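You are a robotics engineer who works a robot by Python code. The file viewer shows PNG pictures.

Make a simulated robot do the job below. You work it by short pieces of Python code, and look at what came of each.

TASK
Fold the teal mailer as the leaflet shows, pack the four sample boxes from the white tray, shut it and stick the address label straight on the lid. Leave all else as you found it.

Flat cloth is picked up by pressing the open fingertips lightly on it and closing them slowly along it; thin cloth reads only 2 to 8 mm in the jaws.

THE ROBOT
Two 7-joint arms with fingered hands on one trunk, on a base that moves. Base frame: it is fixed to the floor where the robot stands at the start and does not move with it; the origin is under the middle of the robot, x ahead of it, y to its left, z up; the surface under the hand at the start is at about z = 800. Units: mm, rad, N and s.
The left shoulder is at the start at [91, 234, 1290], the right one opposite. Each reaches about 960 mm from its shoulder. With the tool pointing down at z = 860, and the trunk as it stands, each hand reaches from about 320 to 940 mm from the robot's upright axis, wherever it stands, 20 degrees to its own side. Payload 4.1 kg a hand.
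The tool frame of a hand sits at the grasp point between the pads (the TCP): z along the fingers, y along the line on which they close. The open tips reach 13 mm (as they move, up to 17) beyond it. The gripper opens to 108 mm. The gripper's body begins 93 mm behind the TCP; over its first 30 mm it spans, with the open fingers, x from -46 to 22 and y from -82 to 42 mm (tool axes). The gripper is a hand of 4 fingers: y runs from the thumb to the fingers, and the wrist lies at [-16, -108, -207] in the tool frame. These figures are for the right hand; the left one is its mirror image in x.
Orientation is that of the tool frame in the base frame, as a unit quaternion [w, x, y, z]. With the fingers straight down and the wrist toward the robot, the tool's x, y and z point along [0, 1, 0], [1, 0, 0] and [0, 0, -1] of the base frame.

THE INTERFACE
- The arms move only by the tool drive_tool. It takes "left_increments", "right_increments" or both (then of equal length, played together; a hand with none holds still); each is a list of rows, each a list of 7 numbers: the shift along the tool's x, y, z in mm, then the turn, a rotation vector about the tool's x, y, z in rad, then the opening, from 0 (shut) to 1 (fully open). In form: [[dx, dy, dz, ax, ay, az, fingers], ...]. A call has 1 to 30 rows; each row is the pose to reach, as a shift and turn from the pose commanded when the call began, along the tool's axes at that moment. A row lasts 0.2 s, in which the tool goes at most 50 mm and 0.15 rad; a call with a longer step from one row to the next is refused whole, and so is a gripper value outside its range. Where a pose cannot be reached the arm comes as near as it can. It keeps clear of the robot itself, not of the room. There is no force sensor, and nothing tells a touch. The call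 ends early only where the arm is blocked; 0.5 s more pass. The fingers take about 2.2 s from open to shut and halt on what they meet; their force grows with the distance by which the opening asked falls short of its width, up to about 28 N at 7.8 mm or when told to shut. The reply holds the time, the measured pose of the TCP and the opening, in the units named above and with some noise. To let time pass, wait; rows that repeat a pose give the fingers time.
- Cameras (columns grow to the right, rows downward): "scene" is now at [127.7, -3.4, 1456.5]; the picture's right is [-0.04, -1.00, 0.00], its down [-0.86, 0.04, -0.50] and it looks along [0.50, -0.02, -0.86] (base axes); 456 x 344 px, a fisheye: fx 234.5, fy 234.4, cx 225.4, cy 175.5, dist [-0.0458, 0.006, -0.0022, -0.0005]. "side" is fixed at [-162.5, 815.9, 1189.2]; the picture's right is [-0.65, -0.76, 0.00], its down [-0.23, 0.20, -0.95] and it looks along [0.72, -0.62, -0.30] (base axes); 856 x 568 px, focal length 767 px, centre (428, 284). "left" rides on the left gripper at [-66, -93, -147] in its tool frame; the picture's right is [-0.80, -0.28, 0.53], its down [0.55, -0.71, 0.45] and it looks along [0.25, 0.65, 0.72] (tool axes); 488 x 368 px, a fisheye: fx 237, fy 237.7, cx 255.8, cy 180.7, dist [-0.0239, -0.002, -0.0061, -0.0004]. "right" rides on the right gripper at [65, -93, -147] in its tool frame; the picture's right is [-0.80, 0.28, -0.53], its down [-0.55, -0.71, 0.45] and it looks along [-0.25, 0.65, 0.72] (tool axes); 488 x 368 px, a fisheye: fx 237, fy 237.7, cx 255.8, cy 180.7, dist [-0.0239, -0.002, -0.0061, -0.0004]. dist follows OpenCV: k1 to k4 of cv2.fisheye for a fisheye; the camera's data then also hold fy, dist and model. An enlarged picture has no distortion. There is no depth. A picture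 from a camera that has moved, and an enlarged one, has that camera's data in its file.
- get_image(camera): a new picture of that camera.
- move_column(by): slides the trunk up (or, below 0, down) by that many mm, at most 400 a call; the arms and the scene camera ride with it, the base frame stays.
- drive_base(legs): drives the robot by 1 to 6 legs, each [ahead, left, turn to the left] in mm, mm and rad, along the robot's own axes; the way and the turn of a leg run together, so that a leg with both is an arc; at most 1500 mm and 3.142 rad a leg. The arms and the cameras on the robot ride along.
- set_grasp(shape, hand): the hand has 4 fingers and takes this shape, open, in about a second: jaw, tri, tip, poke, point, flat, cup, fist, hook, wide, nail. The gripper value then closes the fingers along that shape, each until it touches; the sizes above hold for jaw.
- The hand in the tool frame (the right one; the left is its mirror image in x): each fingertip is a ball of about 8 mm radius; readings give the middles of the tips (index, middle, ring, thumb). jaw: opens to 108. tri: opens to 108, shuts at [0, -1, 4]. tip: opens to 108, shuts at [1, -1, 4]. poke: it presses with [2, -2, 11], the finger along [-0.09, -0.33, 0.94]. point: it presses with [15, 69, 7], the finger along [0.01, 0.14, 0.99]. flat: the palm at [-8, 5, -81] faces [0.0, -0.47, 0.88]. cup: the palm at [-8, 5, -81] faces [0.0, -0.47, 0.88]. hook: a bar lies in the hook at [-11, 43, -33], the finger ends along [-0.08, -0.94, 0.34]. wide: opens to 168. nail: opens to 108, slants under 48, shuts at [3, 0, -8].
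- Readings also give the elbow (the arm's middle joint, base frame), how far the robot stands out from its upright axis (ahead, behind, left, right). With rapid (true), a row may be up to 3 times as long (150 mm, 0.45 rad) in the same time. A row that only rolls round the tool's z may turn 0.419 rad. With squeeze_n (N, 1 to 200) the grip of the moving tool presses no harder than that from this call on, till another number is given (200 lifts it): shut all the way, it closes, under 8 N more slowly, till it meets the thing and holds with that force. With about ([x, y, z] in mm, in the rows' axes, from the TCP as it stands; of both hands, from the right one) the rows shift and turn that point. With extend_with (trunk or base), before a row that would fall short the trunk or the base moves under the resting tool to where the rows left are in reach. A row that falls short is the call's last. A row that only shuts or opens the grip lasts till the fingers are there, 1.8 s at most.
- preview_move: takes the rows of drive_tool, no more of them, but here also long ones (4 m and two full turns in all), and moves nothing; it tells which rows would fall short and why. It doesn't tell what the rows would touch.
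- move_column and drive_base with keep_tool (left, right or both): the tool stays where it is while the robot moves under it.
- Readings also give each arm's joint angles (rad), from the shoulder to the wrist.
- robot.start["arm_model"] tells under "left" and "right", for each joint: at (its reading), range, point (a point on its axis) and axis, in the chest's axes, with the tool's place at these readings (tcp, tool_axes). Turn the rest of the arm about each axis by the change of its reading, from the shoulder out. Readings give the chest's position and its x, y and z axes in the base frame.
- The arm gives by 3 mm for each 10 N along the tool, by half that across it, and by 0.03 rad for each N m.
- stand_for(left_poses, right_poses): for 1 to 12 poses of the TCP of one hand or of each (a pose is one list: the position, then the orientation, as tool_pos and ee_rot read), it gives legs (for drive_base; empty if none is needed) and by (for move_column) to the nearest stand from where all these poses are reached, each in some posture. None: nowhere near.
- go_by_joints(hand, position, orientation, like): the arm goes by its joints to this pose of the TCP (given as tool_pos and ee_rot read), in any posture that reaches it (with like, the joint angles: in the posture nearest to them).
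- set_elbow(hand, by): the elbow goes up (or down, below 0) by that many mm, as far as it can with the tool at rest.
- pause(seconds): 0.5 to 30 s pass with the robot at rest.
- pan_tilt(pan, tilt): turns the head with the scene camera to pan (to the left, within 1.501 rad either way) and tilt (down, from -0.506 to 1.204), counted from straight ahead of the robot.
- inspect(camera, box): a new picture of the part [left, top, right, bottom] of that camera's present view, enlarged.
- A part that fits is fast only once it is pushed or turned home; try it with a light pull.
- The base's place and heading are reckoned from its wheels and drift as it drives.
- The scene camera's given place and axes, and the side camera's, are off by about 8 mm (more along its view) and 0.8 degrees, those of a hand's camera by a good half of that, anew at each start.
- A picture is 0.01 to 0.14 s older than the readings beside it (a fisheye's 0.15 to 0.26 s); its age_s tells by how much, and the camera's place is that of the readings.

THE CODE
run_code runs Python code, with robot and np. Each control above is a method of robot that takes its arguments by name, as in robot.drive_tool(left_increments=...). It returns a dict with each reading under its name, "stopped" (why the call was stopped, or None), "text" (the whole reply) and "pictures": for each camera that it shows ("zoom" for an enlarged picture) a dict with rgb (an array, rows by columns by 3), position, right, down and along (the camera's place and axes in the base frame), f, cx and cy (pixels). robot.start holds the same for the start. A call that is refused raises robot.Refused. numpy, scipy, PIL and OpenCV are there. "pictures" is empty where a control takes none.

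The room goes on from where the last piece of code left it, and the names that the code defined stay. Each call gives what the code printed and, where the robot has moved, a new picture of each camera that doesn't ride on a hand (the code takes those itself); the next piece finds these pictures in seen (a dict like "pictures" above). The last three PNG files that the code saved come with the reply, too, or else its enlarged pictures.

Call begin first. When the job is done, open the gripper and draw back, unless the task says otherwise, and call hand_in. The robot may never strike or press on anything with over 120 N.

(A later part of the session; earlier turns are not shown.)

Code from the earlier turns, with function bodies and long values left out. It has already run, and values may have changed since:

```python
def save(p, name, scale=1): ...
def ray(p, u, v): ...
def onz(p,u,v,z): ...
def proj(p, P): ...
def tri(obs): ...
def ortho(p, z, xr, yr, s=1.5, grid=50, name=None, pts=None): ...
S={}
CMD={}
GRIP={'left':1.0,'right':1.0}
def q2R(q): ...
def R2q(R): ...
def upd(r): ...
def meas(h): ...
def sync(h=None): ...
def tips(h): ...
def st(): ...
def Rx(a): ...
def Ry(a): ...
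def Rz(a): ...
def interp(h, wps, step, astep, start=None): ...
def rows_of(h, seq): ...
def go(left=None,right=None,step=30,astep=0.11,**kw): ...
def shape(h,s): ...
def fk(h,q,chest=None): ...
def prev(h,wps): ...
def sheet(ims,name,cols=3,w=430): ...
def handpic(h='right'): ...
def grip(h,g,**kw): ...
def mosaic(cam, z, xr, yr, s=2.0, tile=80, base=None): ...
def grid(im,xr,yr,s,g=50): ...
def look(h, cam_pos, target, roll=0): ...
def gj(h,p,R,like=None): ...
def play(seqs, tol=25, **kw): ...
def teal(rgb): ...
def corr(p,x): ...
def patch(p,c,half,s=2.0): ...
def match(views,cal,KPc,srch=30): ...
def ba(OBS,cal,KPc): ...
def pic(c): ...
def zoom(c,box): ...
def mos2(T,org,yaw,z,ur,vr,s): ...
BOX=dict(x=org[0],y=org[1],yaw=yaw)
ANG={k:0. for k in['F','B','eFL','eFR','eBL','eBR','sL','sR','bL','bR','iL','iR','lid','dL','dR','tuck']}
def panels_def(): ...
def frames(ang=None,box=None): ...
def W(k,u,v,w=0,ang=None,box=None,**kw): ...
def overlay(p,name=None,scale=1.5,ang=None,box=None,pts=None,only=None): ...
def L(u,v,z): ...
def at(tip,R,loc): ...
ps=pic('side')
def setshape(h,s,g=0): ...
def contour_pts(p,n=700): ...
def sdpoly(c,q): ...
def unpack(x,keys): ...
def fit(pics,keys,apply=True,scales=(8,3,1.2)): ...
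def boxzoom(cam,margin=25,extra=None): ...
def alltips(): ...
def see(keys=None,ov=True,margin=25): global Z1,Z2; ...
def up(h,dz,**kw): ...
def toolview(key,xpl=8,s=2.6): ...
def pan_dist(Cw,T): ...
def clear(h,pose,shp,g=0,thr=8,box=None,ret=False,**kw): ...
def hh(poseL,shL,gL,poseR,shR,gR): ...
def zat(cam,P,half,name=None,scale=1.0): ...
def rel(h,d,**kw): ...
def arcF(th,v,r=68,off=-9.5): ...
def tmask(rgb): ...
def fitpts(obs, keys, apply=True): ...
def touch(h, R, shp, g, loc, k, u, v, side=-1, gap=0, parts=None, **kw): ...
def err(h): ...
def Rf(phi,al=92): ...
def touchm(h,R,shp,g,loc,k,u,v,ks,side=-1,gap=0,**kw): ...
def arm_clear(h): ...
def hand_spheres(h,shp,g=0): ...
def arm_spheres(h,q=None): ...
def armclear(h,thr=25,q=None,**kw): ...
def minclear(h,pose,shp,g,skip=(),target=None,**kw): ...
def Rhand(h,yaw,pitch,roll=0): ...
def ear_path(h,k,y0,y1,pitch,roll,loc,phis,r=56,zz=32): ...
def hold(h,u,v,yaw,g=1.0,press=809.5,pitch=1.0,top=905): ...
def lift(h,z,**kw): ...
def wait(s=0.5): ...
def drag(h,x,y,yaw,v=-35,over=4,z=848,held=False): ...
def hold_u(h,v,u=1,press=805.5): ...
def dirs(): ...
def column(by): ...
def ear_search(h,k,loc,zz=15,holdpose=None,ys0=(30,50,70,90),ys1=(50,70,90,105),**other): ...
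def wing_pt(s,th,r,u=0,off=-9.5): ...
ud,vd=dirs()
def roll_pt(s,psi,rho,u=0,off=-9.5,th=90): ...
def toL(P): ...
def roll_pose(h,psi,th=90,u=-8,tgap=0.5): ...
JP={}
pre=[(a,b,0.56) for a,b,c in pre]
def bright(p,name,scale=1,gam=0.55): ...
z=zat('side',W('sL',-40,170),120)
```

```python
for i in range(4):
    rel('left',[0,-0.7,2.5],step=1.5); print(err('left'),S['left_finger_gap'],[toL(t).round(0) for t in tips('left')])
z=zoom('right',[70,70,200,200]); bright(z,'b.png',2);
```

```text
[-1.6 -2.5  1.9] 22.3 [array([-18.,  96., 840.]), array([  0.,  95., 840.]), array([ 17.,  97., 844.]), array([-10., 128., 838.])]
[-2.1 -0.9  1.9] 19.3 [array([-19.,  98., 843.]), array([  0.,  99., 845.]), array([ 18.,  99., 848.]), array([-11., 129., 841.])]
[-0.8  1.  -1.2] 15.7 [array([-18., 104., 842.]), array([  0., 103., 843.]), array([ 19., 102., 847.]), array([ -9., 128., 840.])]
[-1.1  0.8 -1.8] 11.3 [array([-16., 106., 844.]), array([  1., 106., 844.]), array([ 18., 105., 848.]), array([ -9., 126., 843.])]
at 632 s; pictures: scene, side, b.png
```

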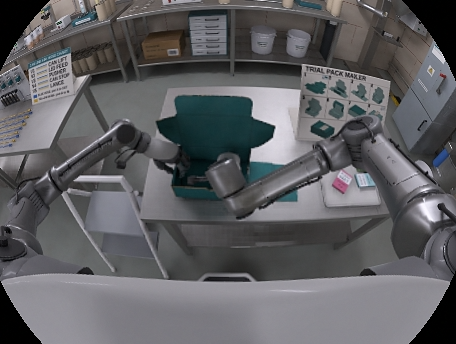

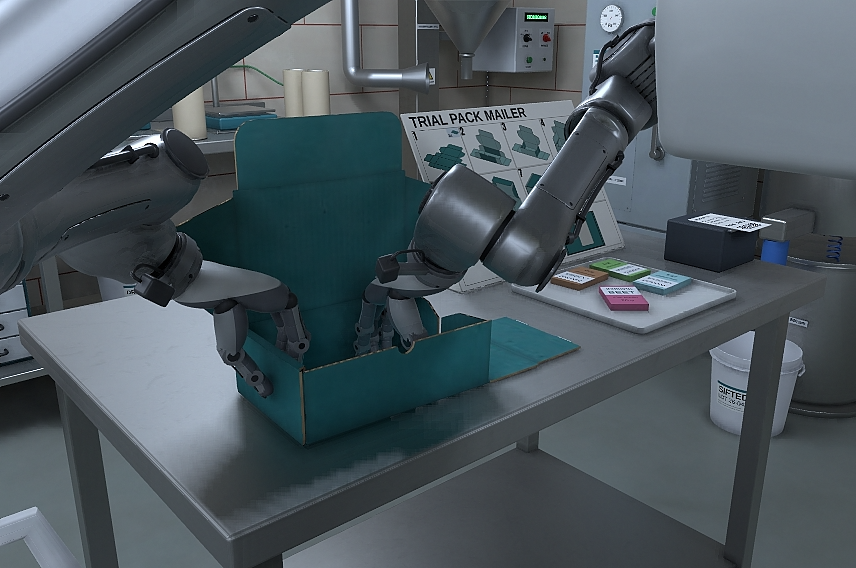

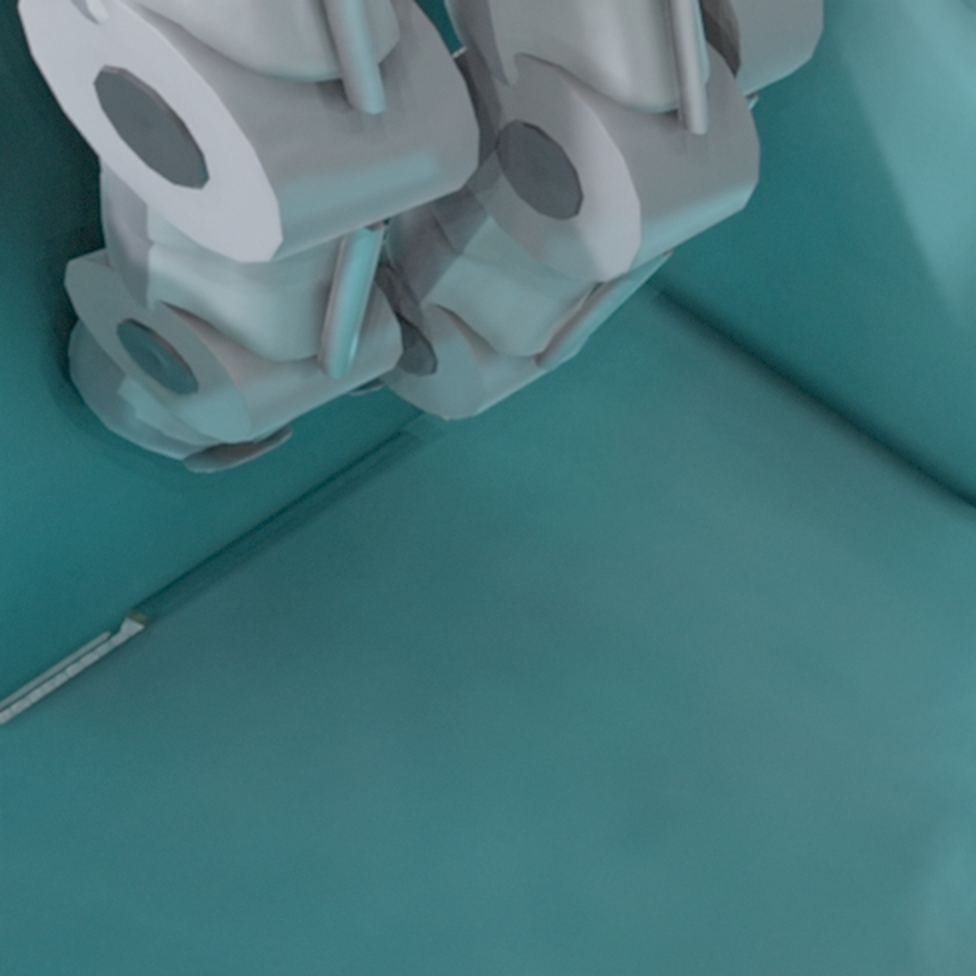

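```python
rel('left',[0,0,-4],step=1.5); print(err('left'),S['left_finger_gap'],[toL(t).round(0) for t in tips('left')])
grip('left',0.25); wait(); print(S['left_finger_gap'],[toL(t).round(0) for t in tips('left')])
grip('left',0.45); wait()
z=zoom('right',[20,70,200,250]); bright(z,'a.png',2)
z=zat('side',W('sL',-40,170),120); save(z,'c.png',1.2);
```

```text
[-0.9  2.1 -0.3] 10.2 [array([-17., 108., 841.]), array([  1., 107., 841.]), array([ 18., 107., 846.]), array([ -9., 127., 841.])]
26.7 [array([-18.,  96., 843.]), array([  1.,  94., 843.]), array([ 18.,  95., 847.]), array([ -8., 137., 837.])]
at 636 s; pictures: scene, side, a.png, c.png
```

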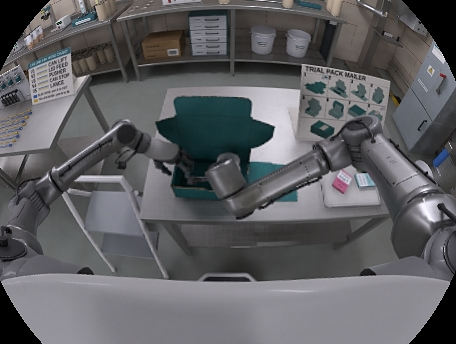

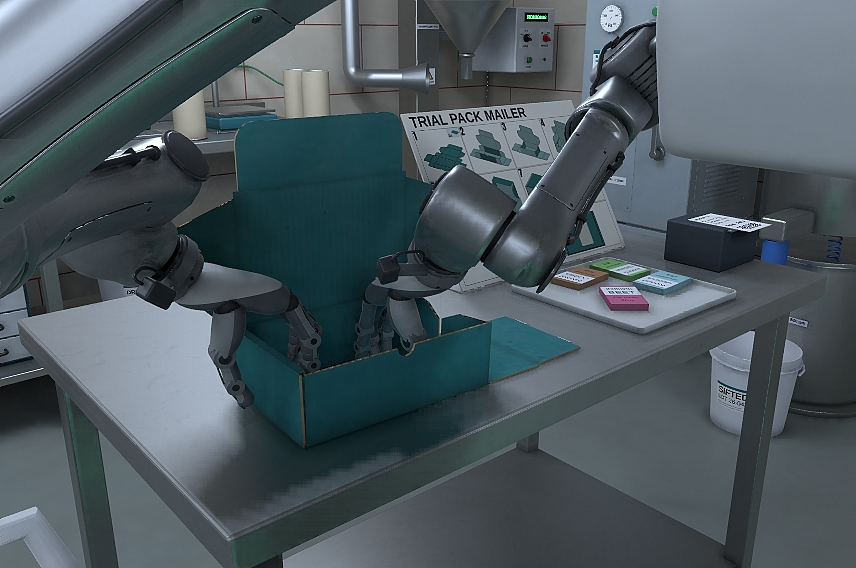

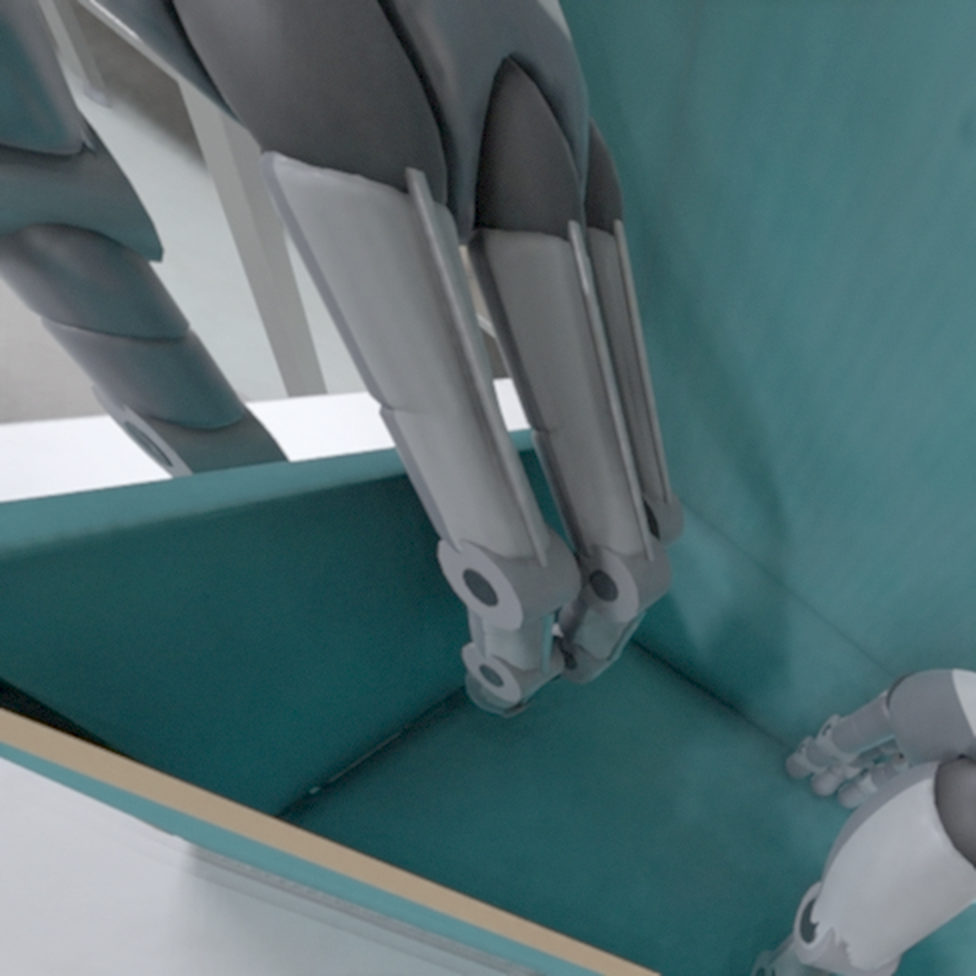

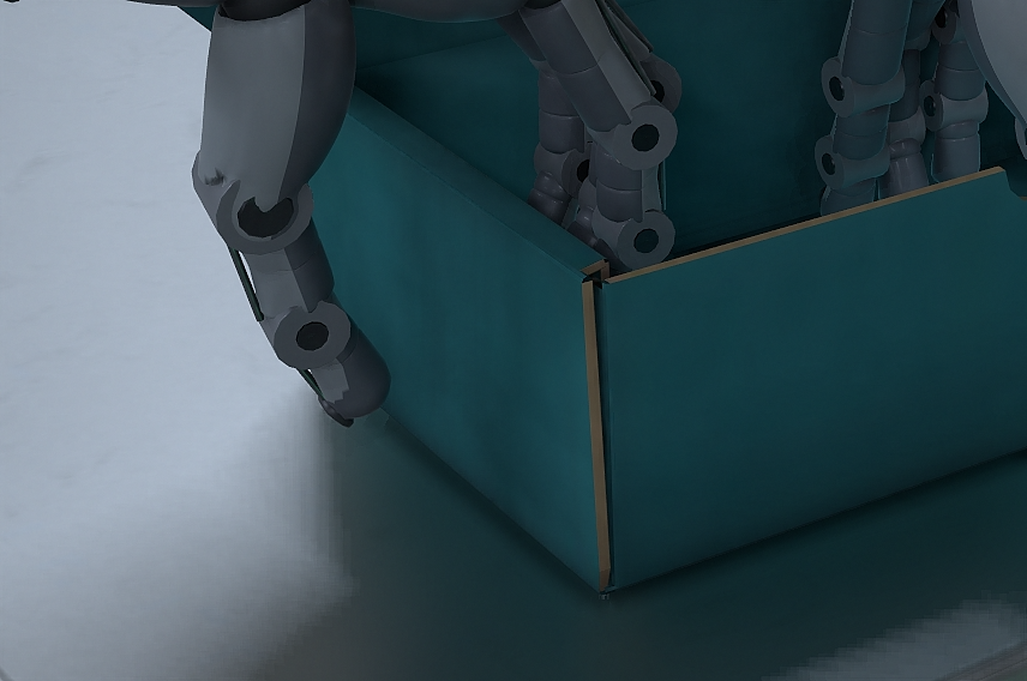

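```python
lift('left',930,step=12); go(left=(L(-10,220,950),Rhand('left',70,0)))
def zpts(cam,P,margin=8):
    b=ps if cam=='side' else pic(cam); uv=proj(b,P); H,Wd=b['rgb'].shape[:2]
    return zoom(cam,list(np.maximum(uv.min(0)-margin,0))+list(np.minimum(uv.max(0)+margin,[Wd,H])))
z=zpts('right',[L(-70,114,802),L(70,114,802),L(70,114,830)]); q=bright(z,'a.png',2)
overlay(q,'b.png',2,pts=[L(u,v,802.5) for u in(-56.5,-24.5,24.5,56.5) for v in(112,117)],only=['base','iL'])
z=zpts('scene',[L(-70,125,802),L(75,100,802),L(75,125,880),L(-75,125,880)]); bright(z,'c.png',2);
```

```text
at 640 s; pictures: scene, side, a.png, b.png, c.png
```

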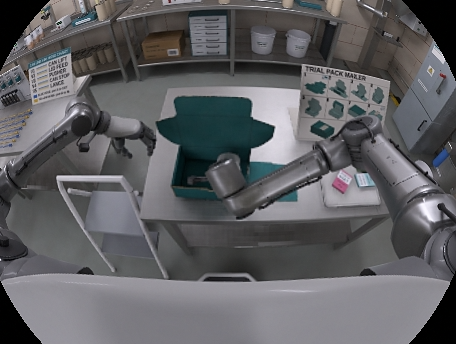

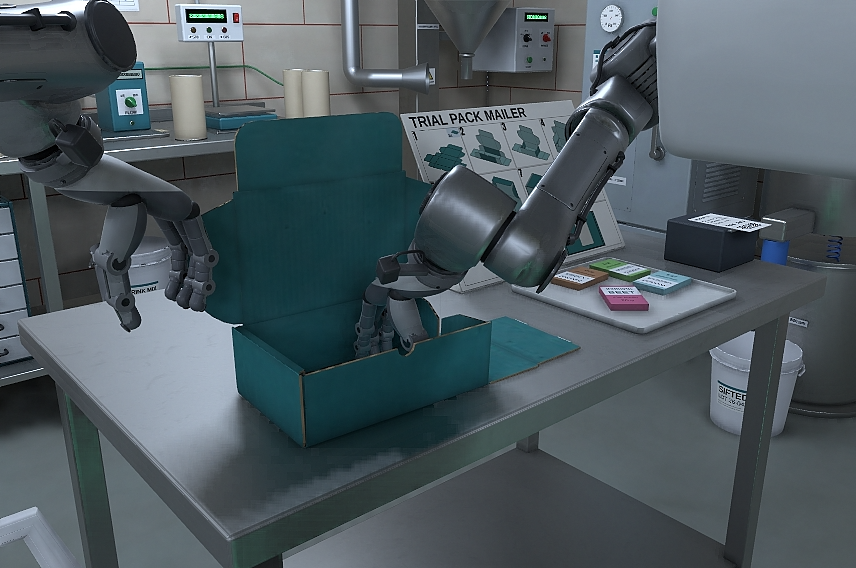

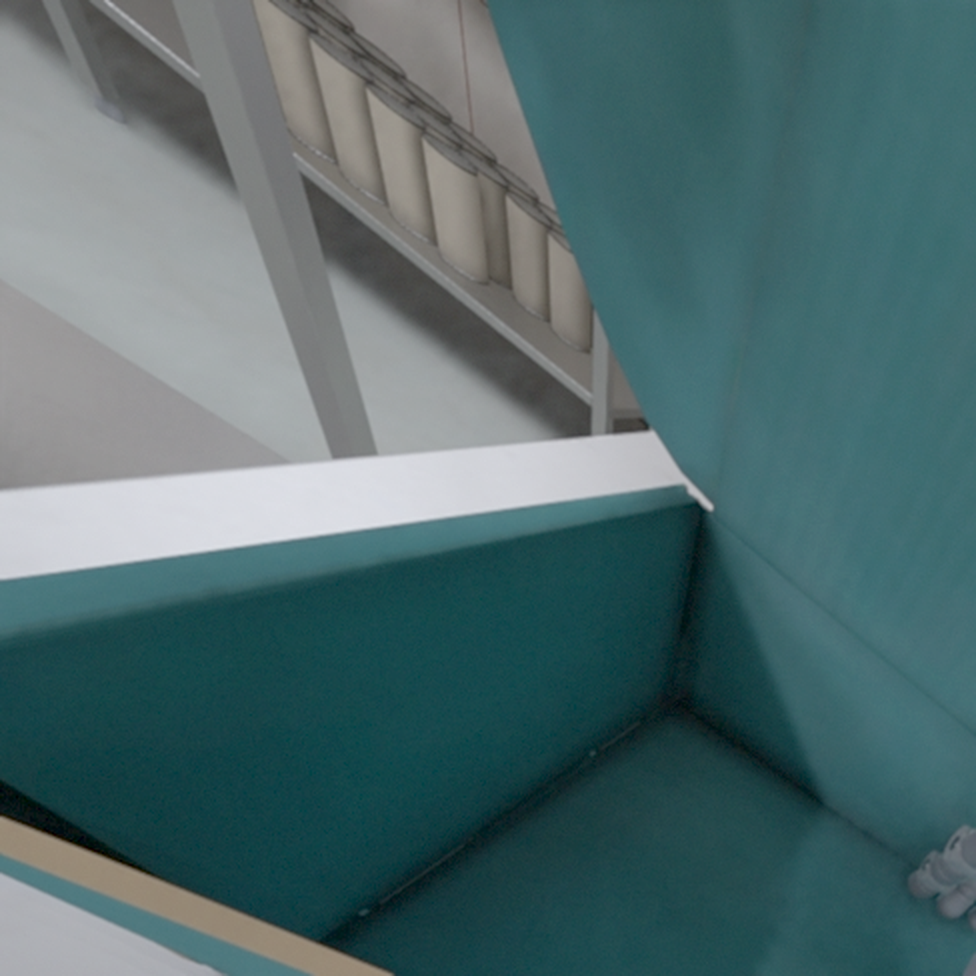

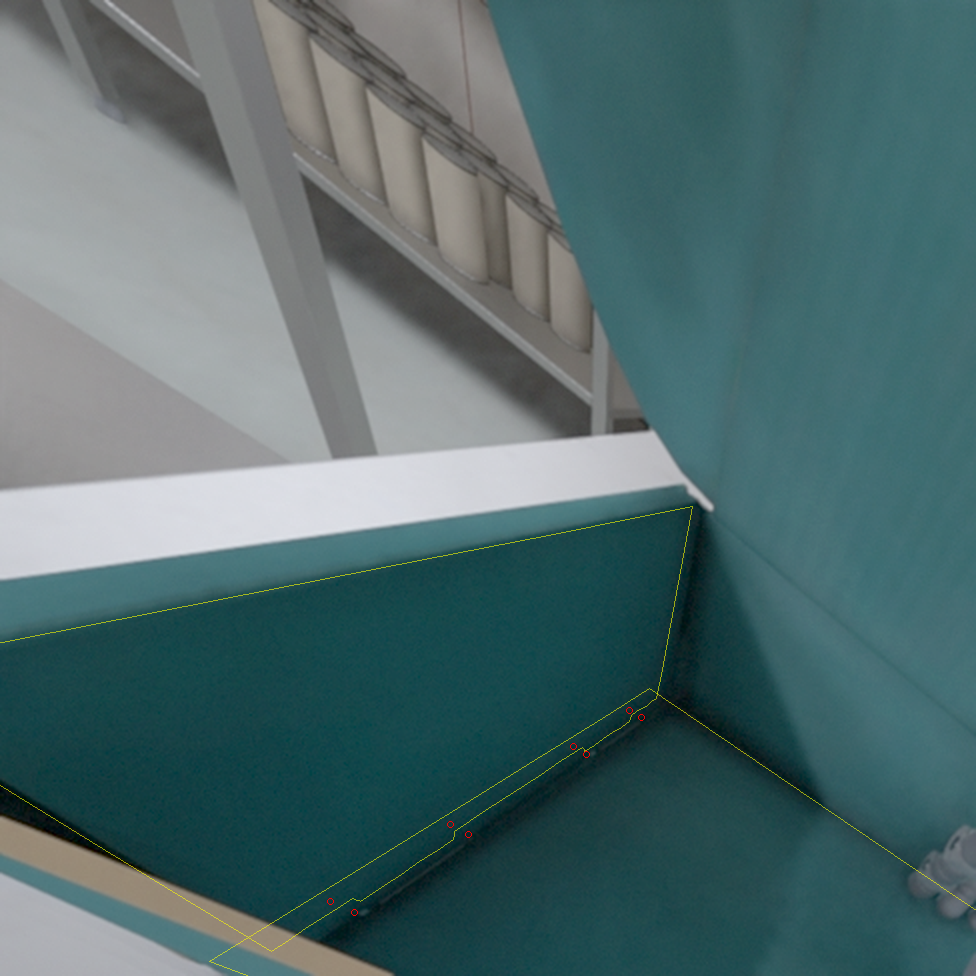

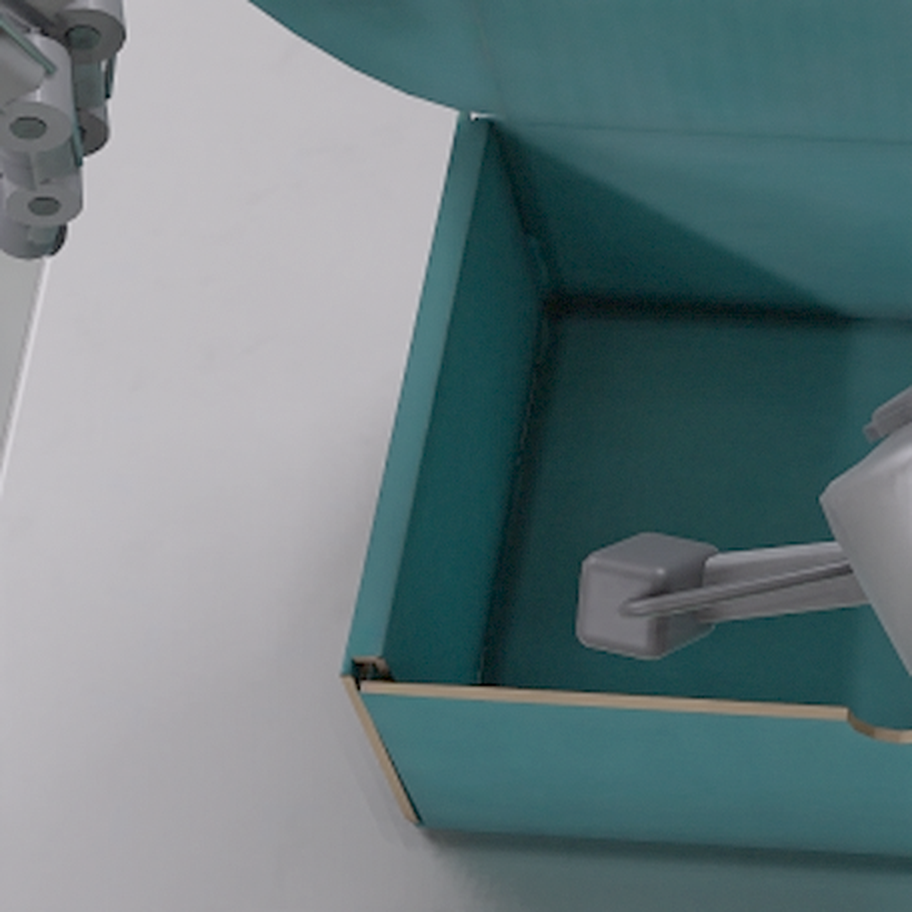

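```python
print(BOX, ANG)
st()
```

```text
save (p, name, scale=1)
ray (p, u, v)
onz (p, u, v, z)
proj (p, P)
tri (obs)
ortho (p, z, xr, yr, s=1.5, grid=50, name=None, pts=None)
q2R (q)
R2q (R)
upd (r)
meas (h)
sync (h=None)
tips (h)
st ()
Rx (a)
Ry (a)
Rz (a)
interp (h, wps, step, astep, start=None)
rows_of (h, seq)
play (seqs, tol=25, **kw)
go (left=None, right=None, step=30, astep=0.11, **kw)
shape (h, s)
pic (c)
zoom (c, box)
fk (h, q, chest=None)
prev (h, wps)
sheet (ims, name, cols=3, w=430)
handpic (h='right')
grip (h, g, **kw)
mosaic (cam, z, xr, yr, s=2.0, tile=80, base=None)
grid (im, xr, yr, s, g=50)
look (h, cam_pos, target, roll=0)
gj (h, p, R, like=None)
teal (rgb)
corr (p, x)
patch (p, c, half, s=2.0)
match (views, cal, KPc, srch=30)
ba (OBS, cal, KPc)
mos2 (T, org, yaw, z, ur, vr, s)
panels_def ()
frames (ang=None, box=None)
W (k, u, v, w=0, ang=None, box=None, **kw)
overlay (p, name=None, scale=1.5, ang=None, box=None, pts=None, only=None)
L (u, v, z)
at (tip, R, loc)
setshape (h, s, g=0)
tmask (rgb)
contour_pts (p, n=700)
sdpoly (c, q)
unpack (x, keys)
fit (pics, keys, apply=True, scales=(8, 3, 1.2))
boxzoom (cam, margin=25, extra=None)
alltips ()
see (keys=None, ov=True, margin=25)
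up (h, dz, **kw)
toolview (key, xpl=8, s=2.6)
hand_spheres (h, shp, g=0)
pan_dist (Cw, T)
clear (h, pose, shp, g=0, thr=8, box=None, ret=False, **kw)
hh (poseL, shL, gL, poseR, shR, gR)
zat (cam, P, half, name=None, scale=1.0)
rel (h, d, **kw)
arcF (th, v, r=68, off=-9.5)
fitpts (obs, keys, apply=True)
touch (h, R, shp, g, loc, k, u, v, side=-1, gap=0, parts=None, **kw)
err (h)
Rf (phi, al=92)
touchm (h, R, shp, g, loc, k, u, v, ks, side=-1, gap=0, **kw)
arm_clear (h)
arm_spheres (h, q=None)
armclear (h, thr=25, q=None, **kw)
minclear (h, pose, shp, g, skip=(), target=None, **kw)
Rhand (h, yaw, pitch, roll=0)
ear_path (h, k, y0, y1, pitch, roll, loc, phis, r=56, zz=32)
ear_search (h, k, loc, zz=15, holdpose=None, ys0=(30, 50, 70, 90), ys1=(50, 70, 90, 105), **other)
hold (h, u, v, yaw, g=1.0, press=809.5, pitch=1.0, top=905)
lift (h, z, **kw)
column (by)
drag (h, x, y, yaw, v=-35, over=4, z=848, held=False)
wait (s=0.5)
hold_u (h, v, u=1, press=805.5)
dirs ()
wing_pt (s, th, r, u=0, off=-9.5)
roll_pt (s, psi, rho, u=0, off=-9.5, th=90)
toL (P)
bright (p, name, scale=1, gam=0.55)
zpts (cam, P, margin=8)
{'x': 486.5005145492814, 'y': 352.9183787156129, 'yaw': -3.7303259719869524} {'F': 86.5, 'B': 89.26036496114295, 'eFL': 97, 'eFR': 101, 'eBL': 97, 'eBR': 97, 'sL': 90, 'sR': 0.0, 'bL': 90, 'bR': 0.0, 'iL': 90, 'iR': 0.0, 'lid': 2.20569130436109, 'dL': 0.0, 'dR': 0.0, 'tuck': 0.0}
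left jaw p [490.9 572.7 950.3] err [ 0.1 -0.4  0.3] rot err [-0.002 -0.002 -0.003] gap 47.0 q [ 0.48  1.18 -0.67  2.11  1.48 -0.99 -0.48] elb [ 197.  882. 1182.]
right jaw p [483.2 316.9 814. ] err [2.7 0.3 7. ] rot err [-0.008 -0.041 -0.01 ] gap 104.7 q [ 1.06  0.43 -1.84  1.89  0.29 -1.49  2.15] elb [ 388.   -3. 1139.]
t 639.7 stopped None
at 640 s; pictures: none, as the robot has not moved
```

```python
see()
p=pic('scene'); save(p,'c.png',2)
```

```text
at 640 s; pictures: a.png, b.png, c.png
```

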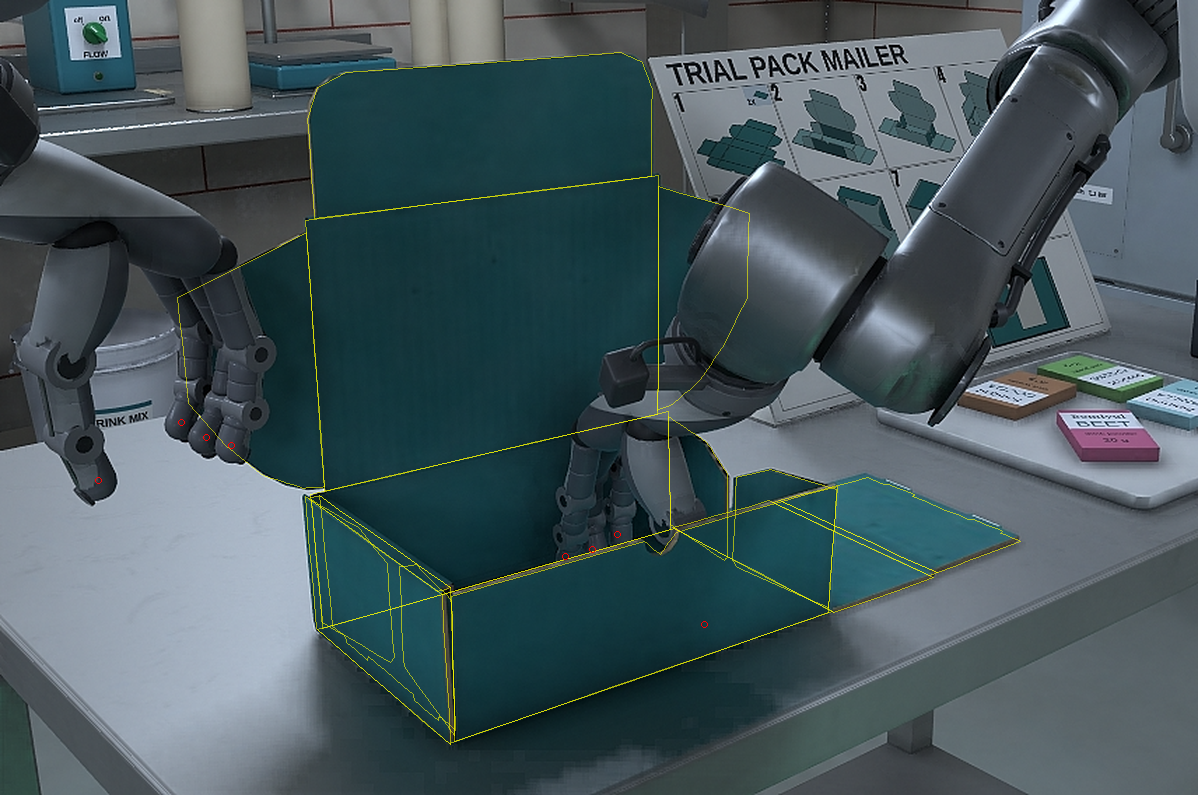

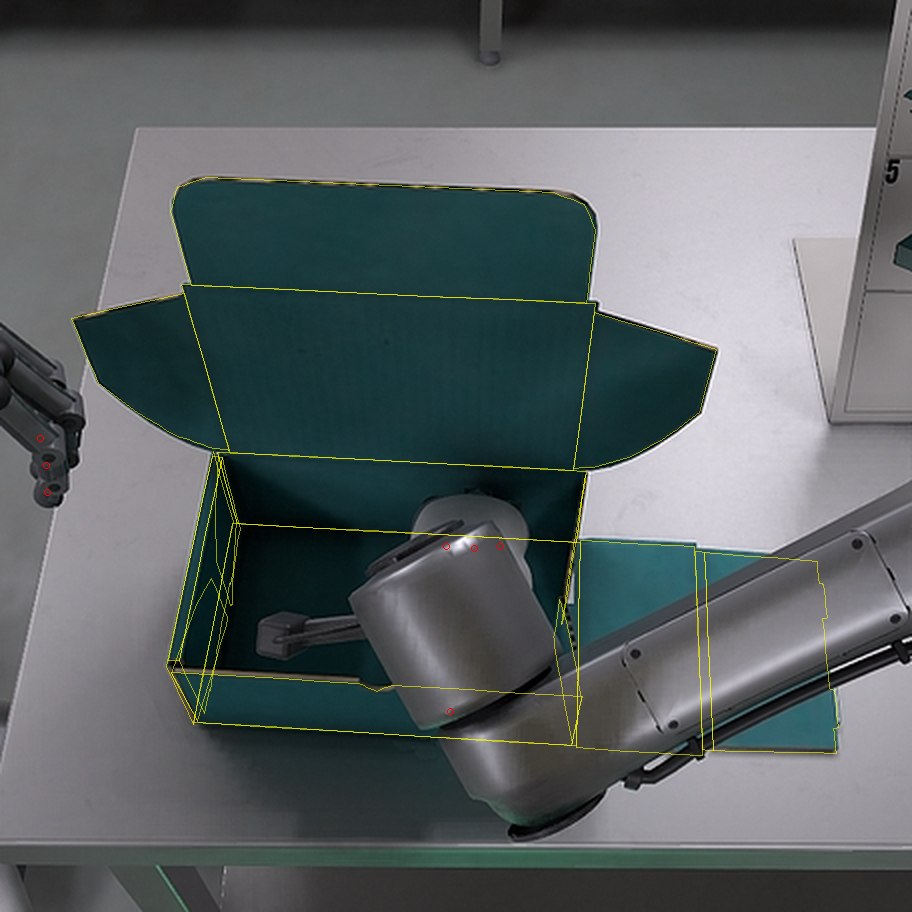

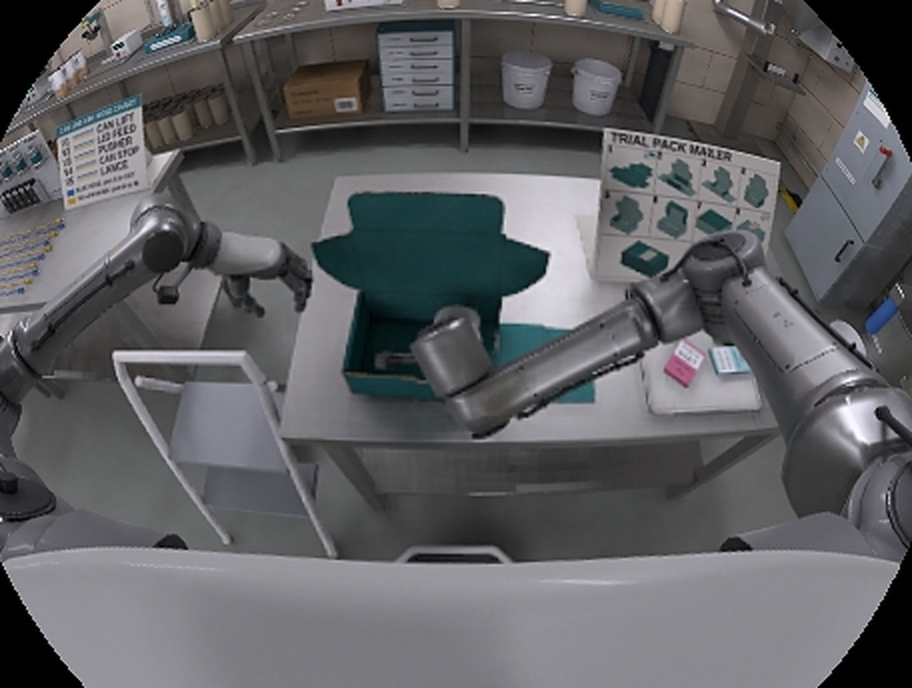

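```python
a=zat('side',L(-76,117,868),35); 
b=zpts('scene',np.array([L(-76,100,803),L(76,130,880),L(-76,130,880),L(76,100,803)]),3)
c=pic('right')
save(a,'a.png',1.2); bright(b,'b.png',1.5); bright(c,'c.png',2)
```

```text
at 640 s; pictures: a.png, b.png, c.png
```

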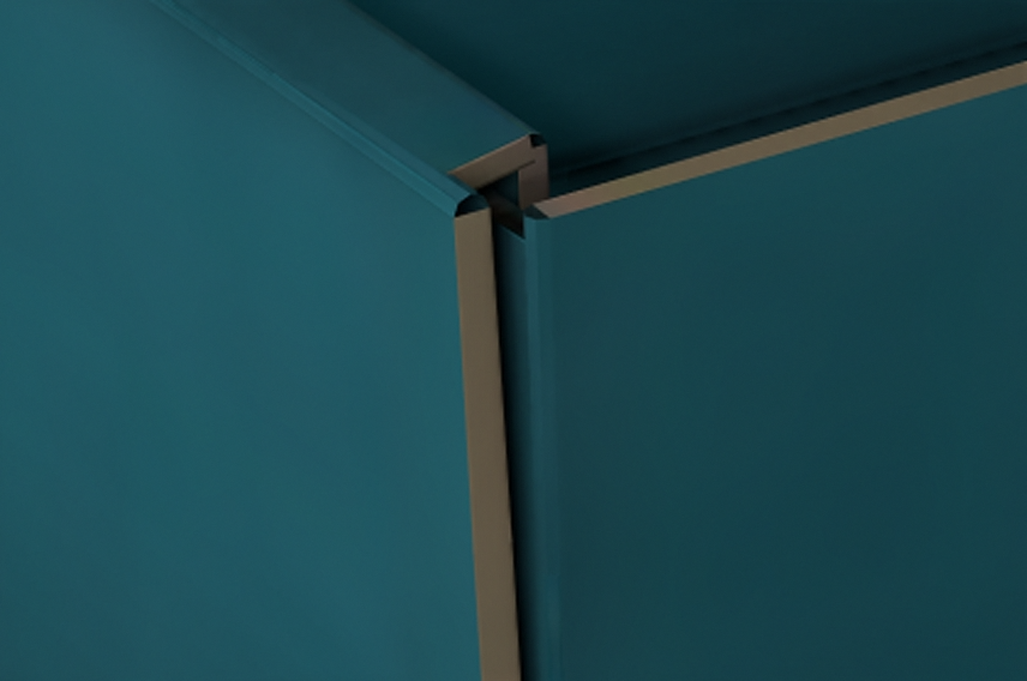

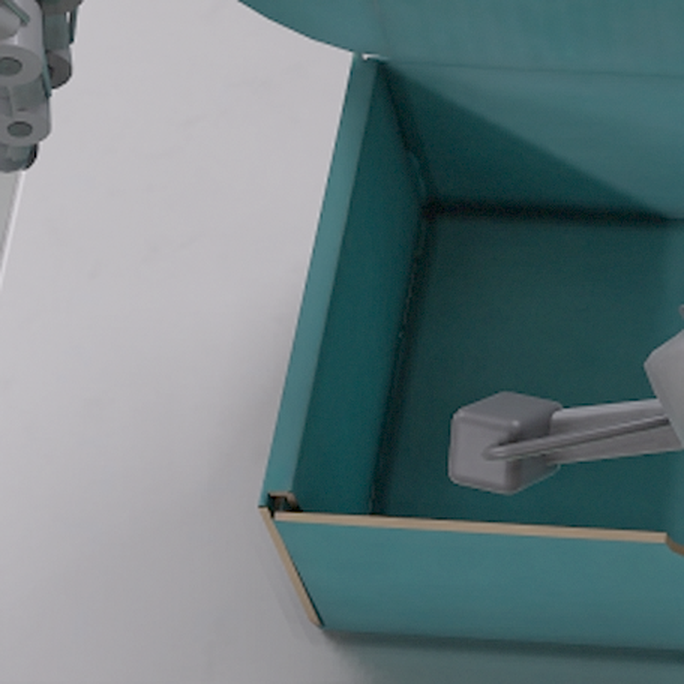

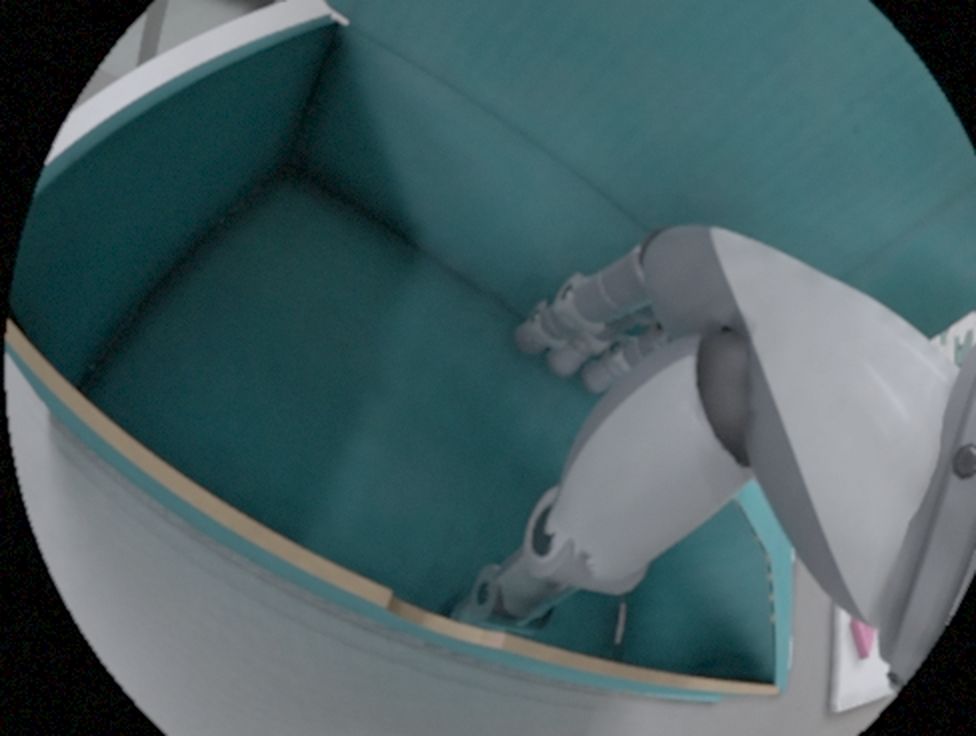

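```python
R=Rhand('left',90,0)
tl=(np.array(S['left_fingertips'])); print(tl)
loc=(0,tl[1][1],4)
P=lambda z: at(L(-6,115.5,z),R,loc)
print(minclear('left',P(893),'jaw',0.45,('itip','mtip','rtip','i2','m2','r2'),('sL','bL','iL','eFL','eBL')), hh(P(893),'jaw',0.45,CMD['right'],'jaw',1))
go(left=[P(930),P(897)],step=20)
print(tips('left')); a=zat('side',L(-40,117,880),50)
go(left=P(886),step=2); print(err('left'))
b=zat('side',L(-40,117,880),50)
save(a,'a.png'); save(b,'b.png')
```

```text
[[ -8.7  30.9   4. ]
 [ 10.   32.1   3.7]
 [ 26.9  31.9  -0.5]
 [  2.5 -31.8   3.5]]
(24.2, 'bL', 'i1') (81, 'i0', 'cam')
[[477.411 471.048 896.642]
 [495.987 468.58  896.912]
 [512.87  467.647 901.08 ]
 [492.849 532.842 896.866]]
[-2.3  0.   3.1]
at 643 s; pictures: scene, side, a.png, b.png
```

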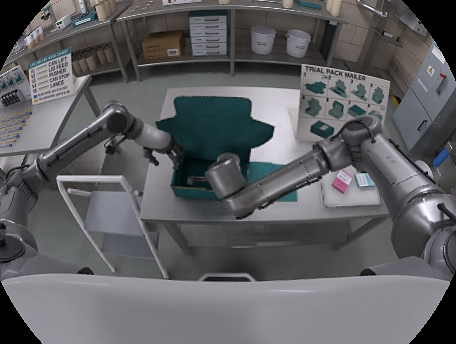

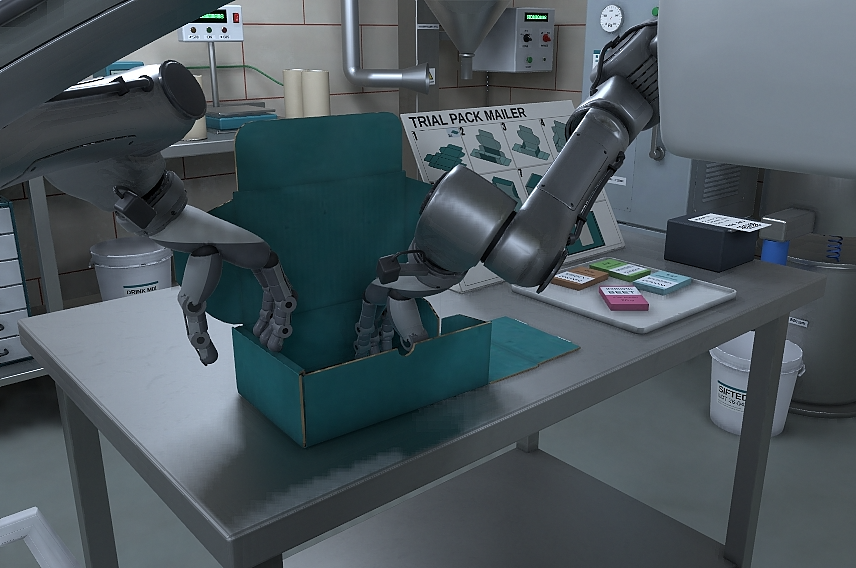

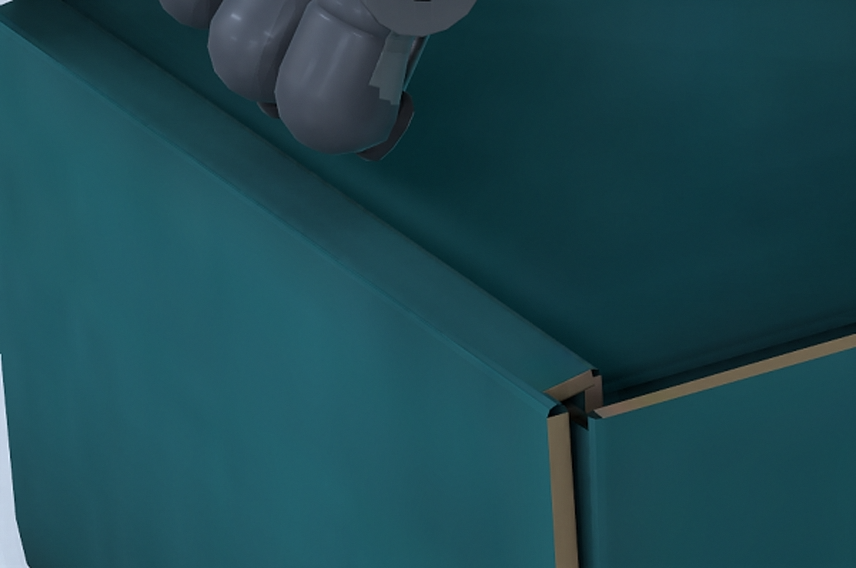

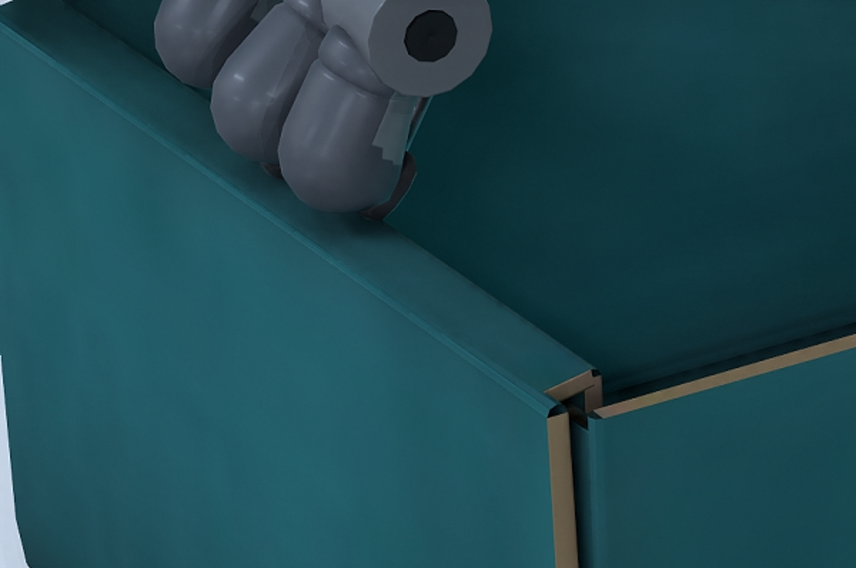

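```python
go(left=[P(900),P(950)],step=15)
a=zpts('right',np.array([L(20,105,803),L(60,118,812),L(20,118,812),L(60,105,803)]),6)
b=zpts('scene',np.array([L(-70,105,803),L(70,118,812),L(-70,118,812),L(70,105,803)]),2)
c=zpts('side',np.array([L(-60,-270,803),L(-20,-290,803),L(-20,-270,803),L(-60,-290,803)]),10)
bright(a,'a.png',2,0.4); bright(b,'b.png',2,0.4); save(c,'c.png',1.2)
```

```text
at 644 s; pictures: scene, side, a.png, b.png, c.png
```

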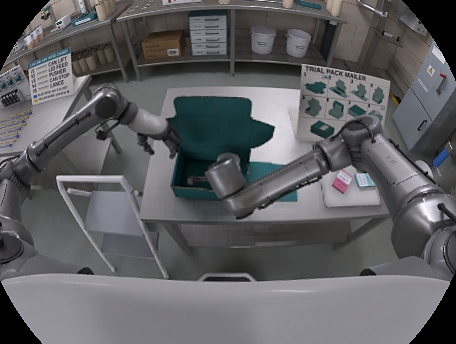

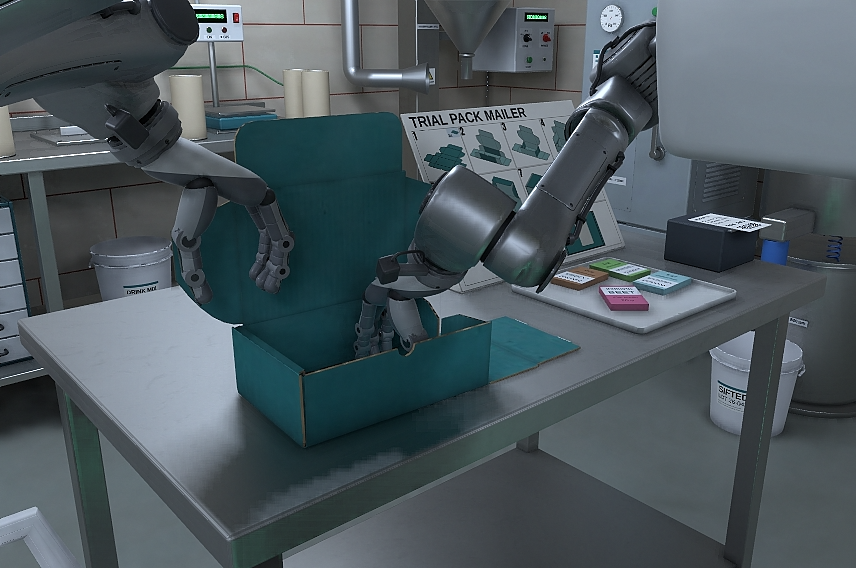

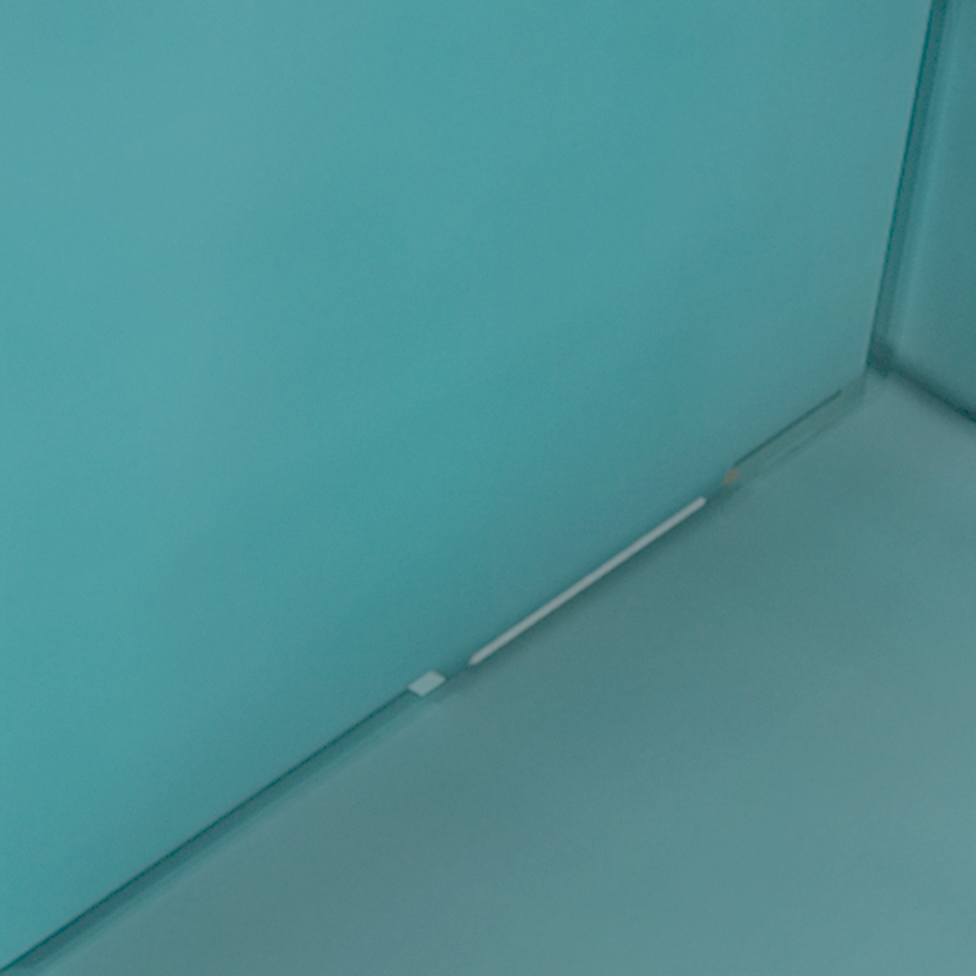

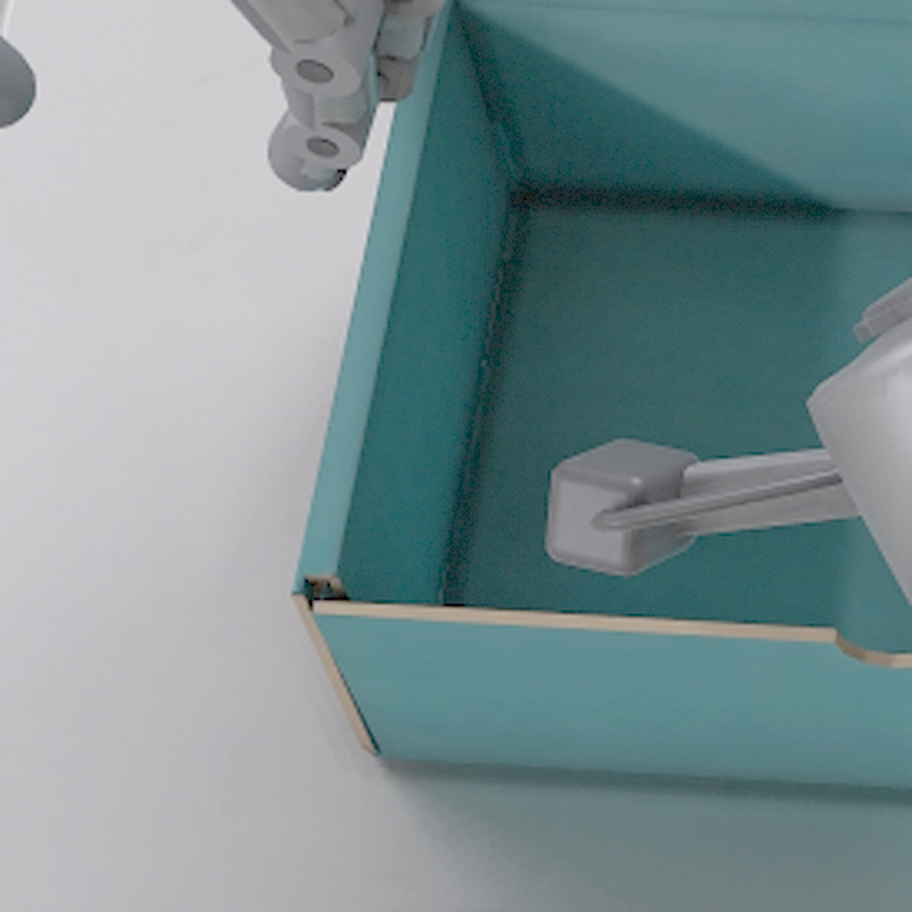

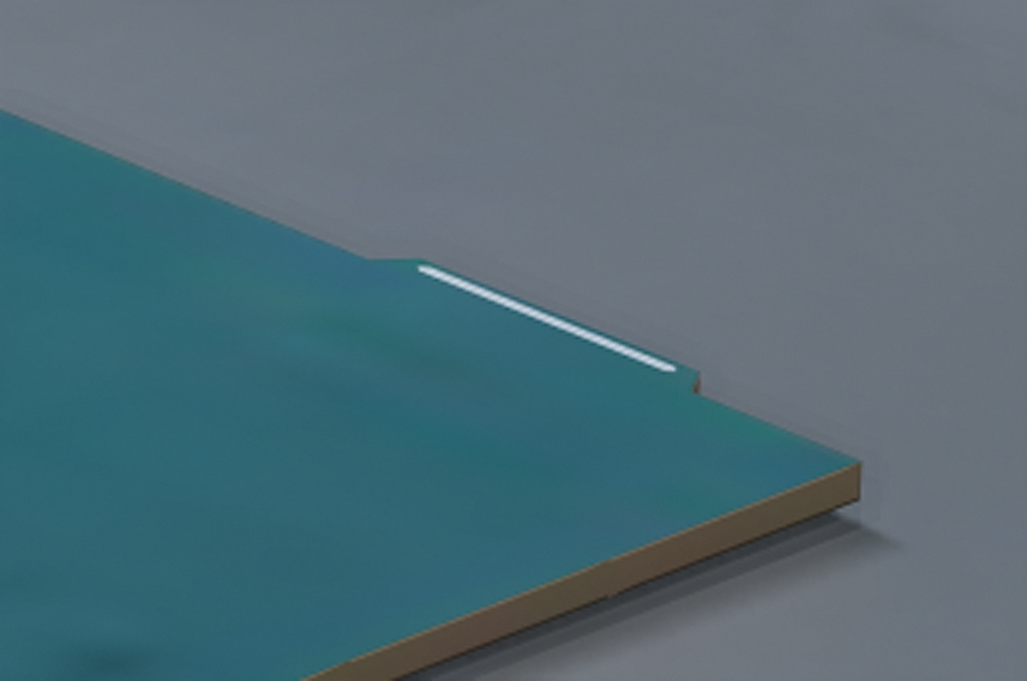

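```python
slotpts=np.array([L(20,105,803),L(60,118,812),L(20,118,812),L(60,105,803)])
R=Rhand('left',90,0)
P=lambda z: at(L(-2,116.5,z),R,loc)
go(left=[P(930),P(895)],step=20)
go(left=P(881),step=2); print(err('left'),tips('left'))
wait()
b=zat('side',L(-76,117,868),35); a=zpts('right',slotpts,6)
go(left=[P(900),P(950)],step=10)
c=zat('side',L(-76,117,868),35)
bright(a,'a.png',2,0.4); save(b,'b.png',1.2); save(c,'c.png',1.2)
```

```text
[-0.1 -1.9  8.2] [[484.486 469.761 889.258]
 [502.023 466.652 890.214]
 [518.904 465.863 894.421]
 [499.135 532.567 889.266]]
at 650 s; pictures: scene, side, a.png, b.png, c.png
```

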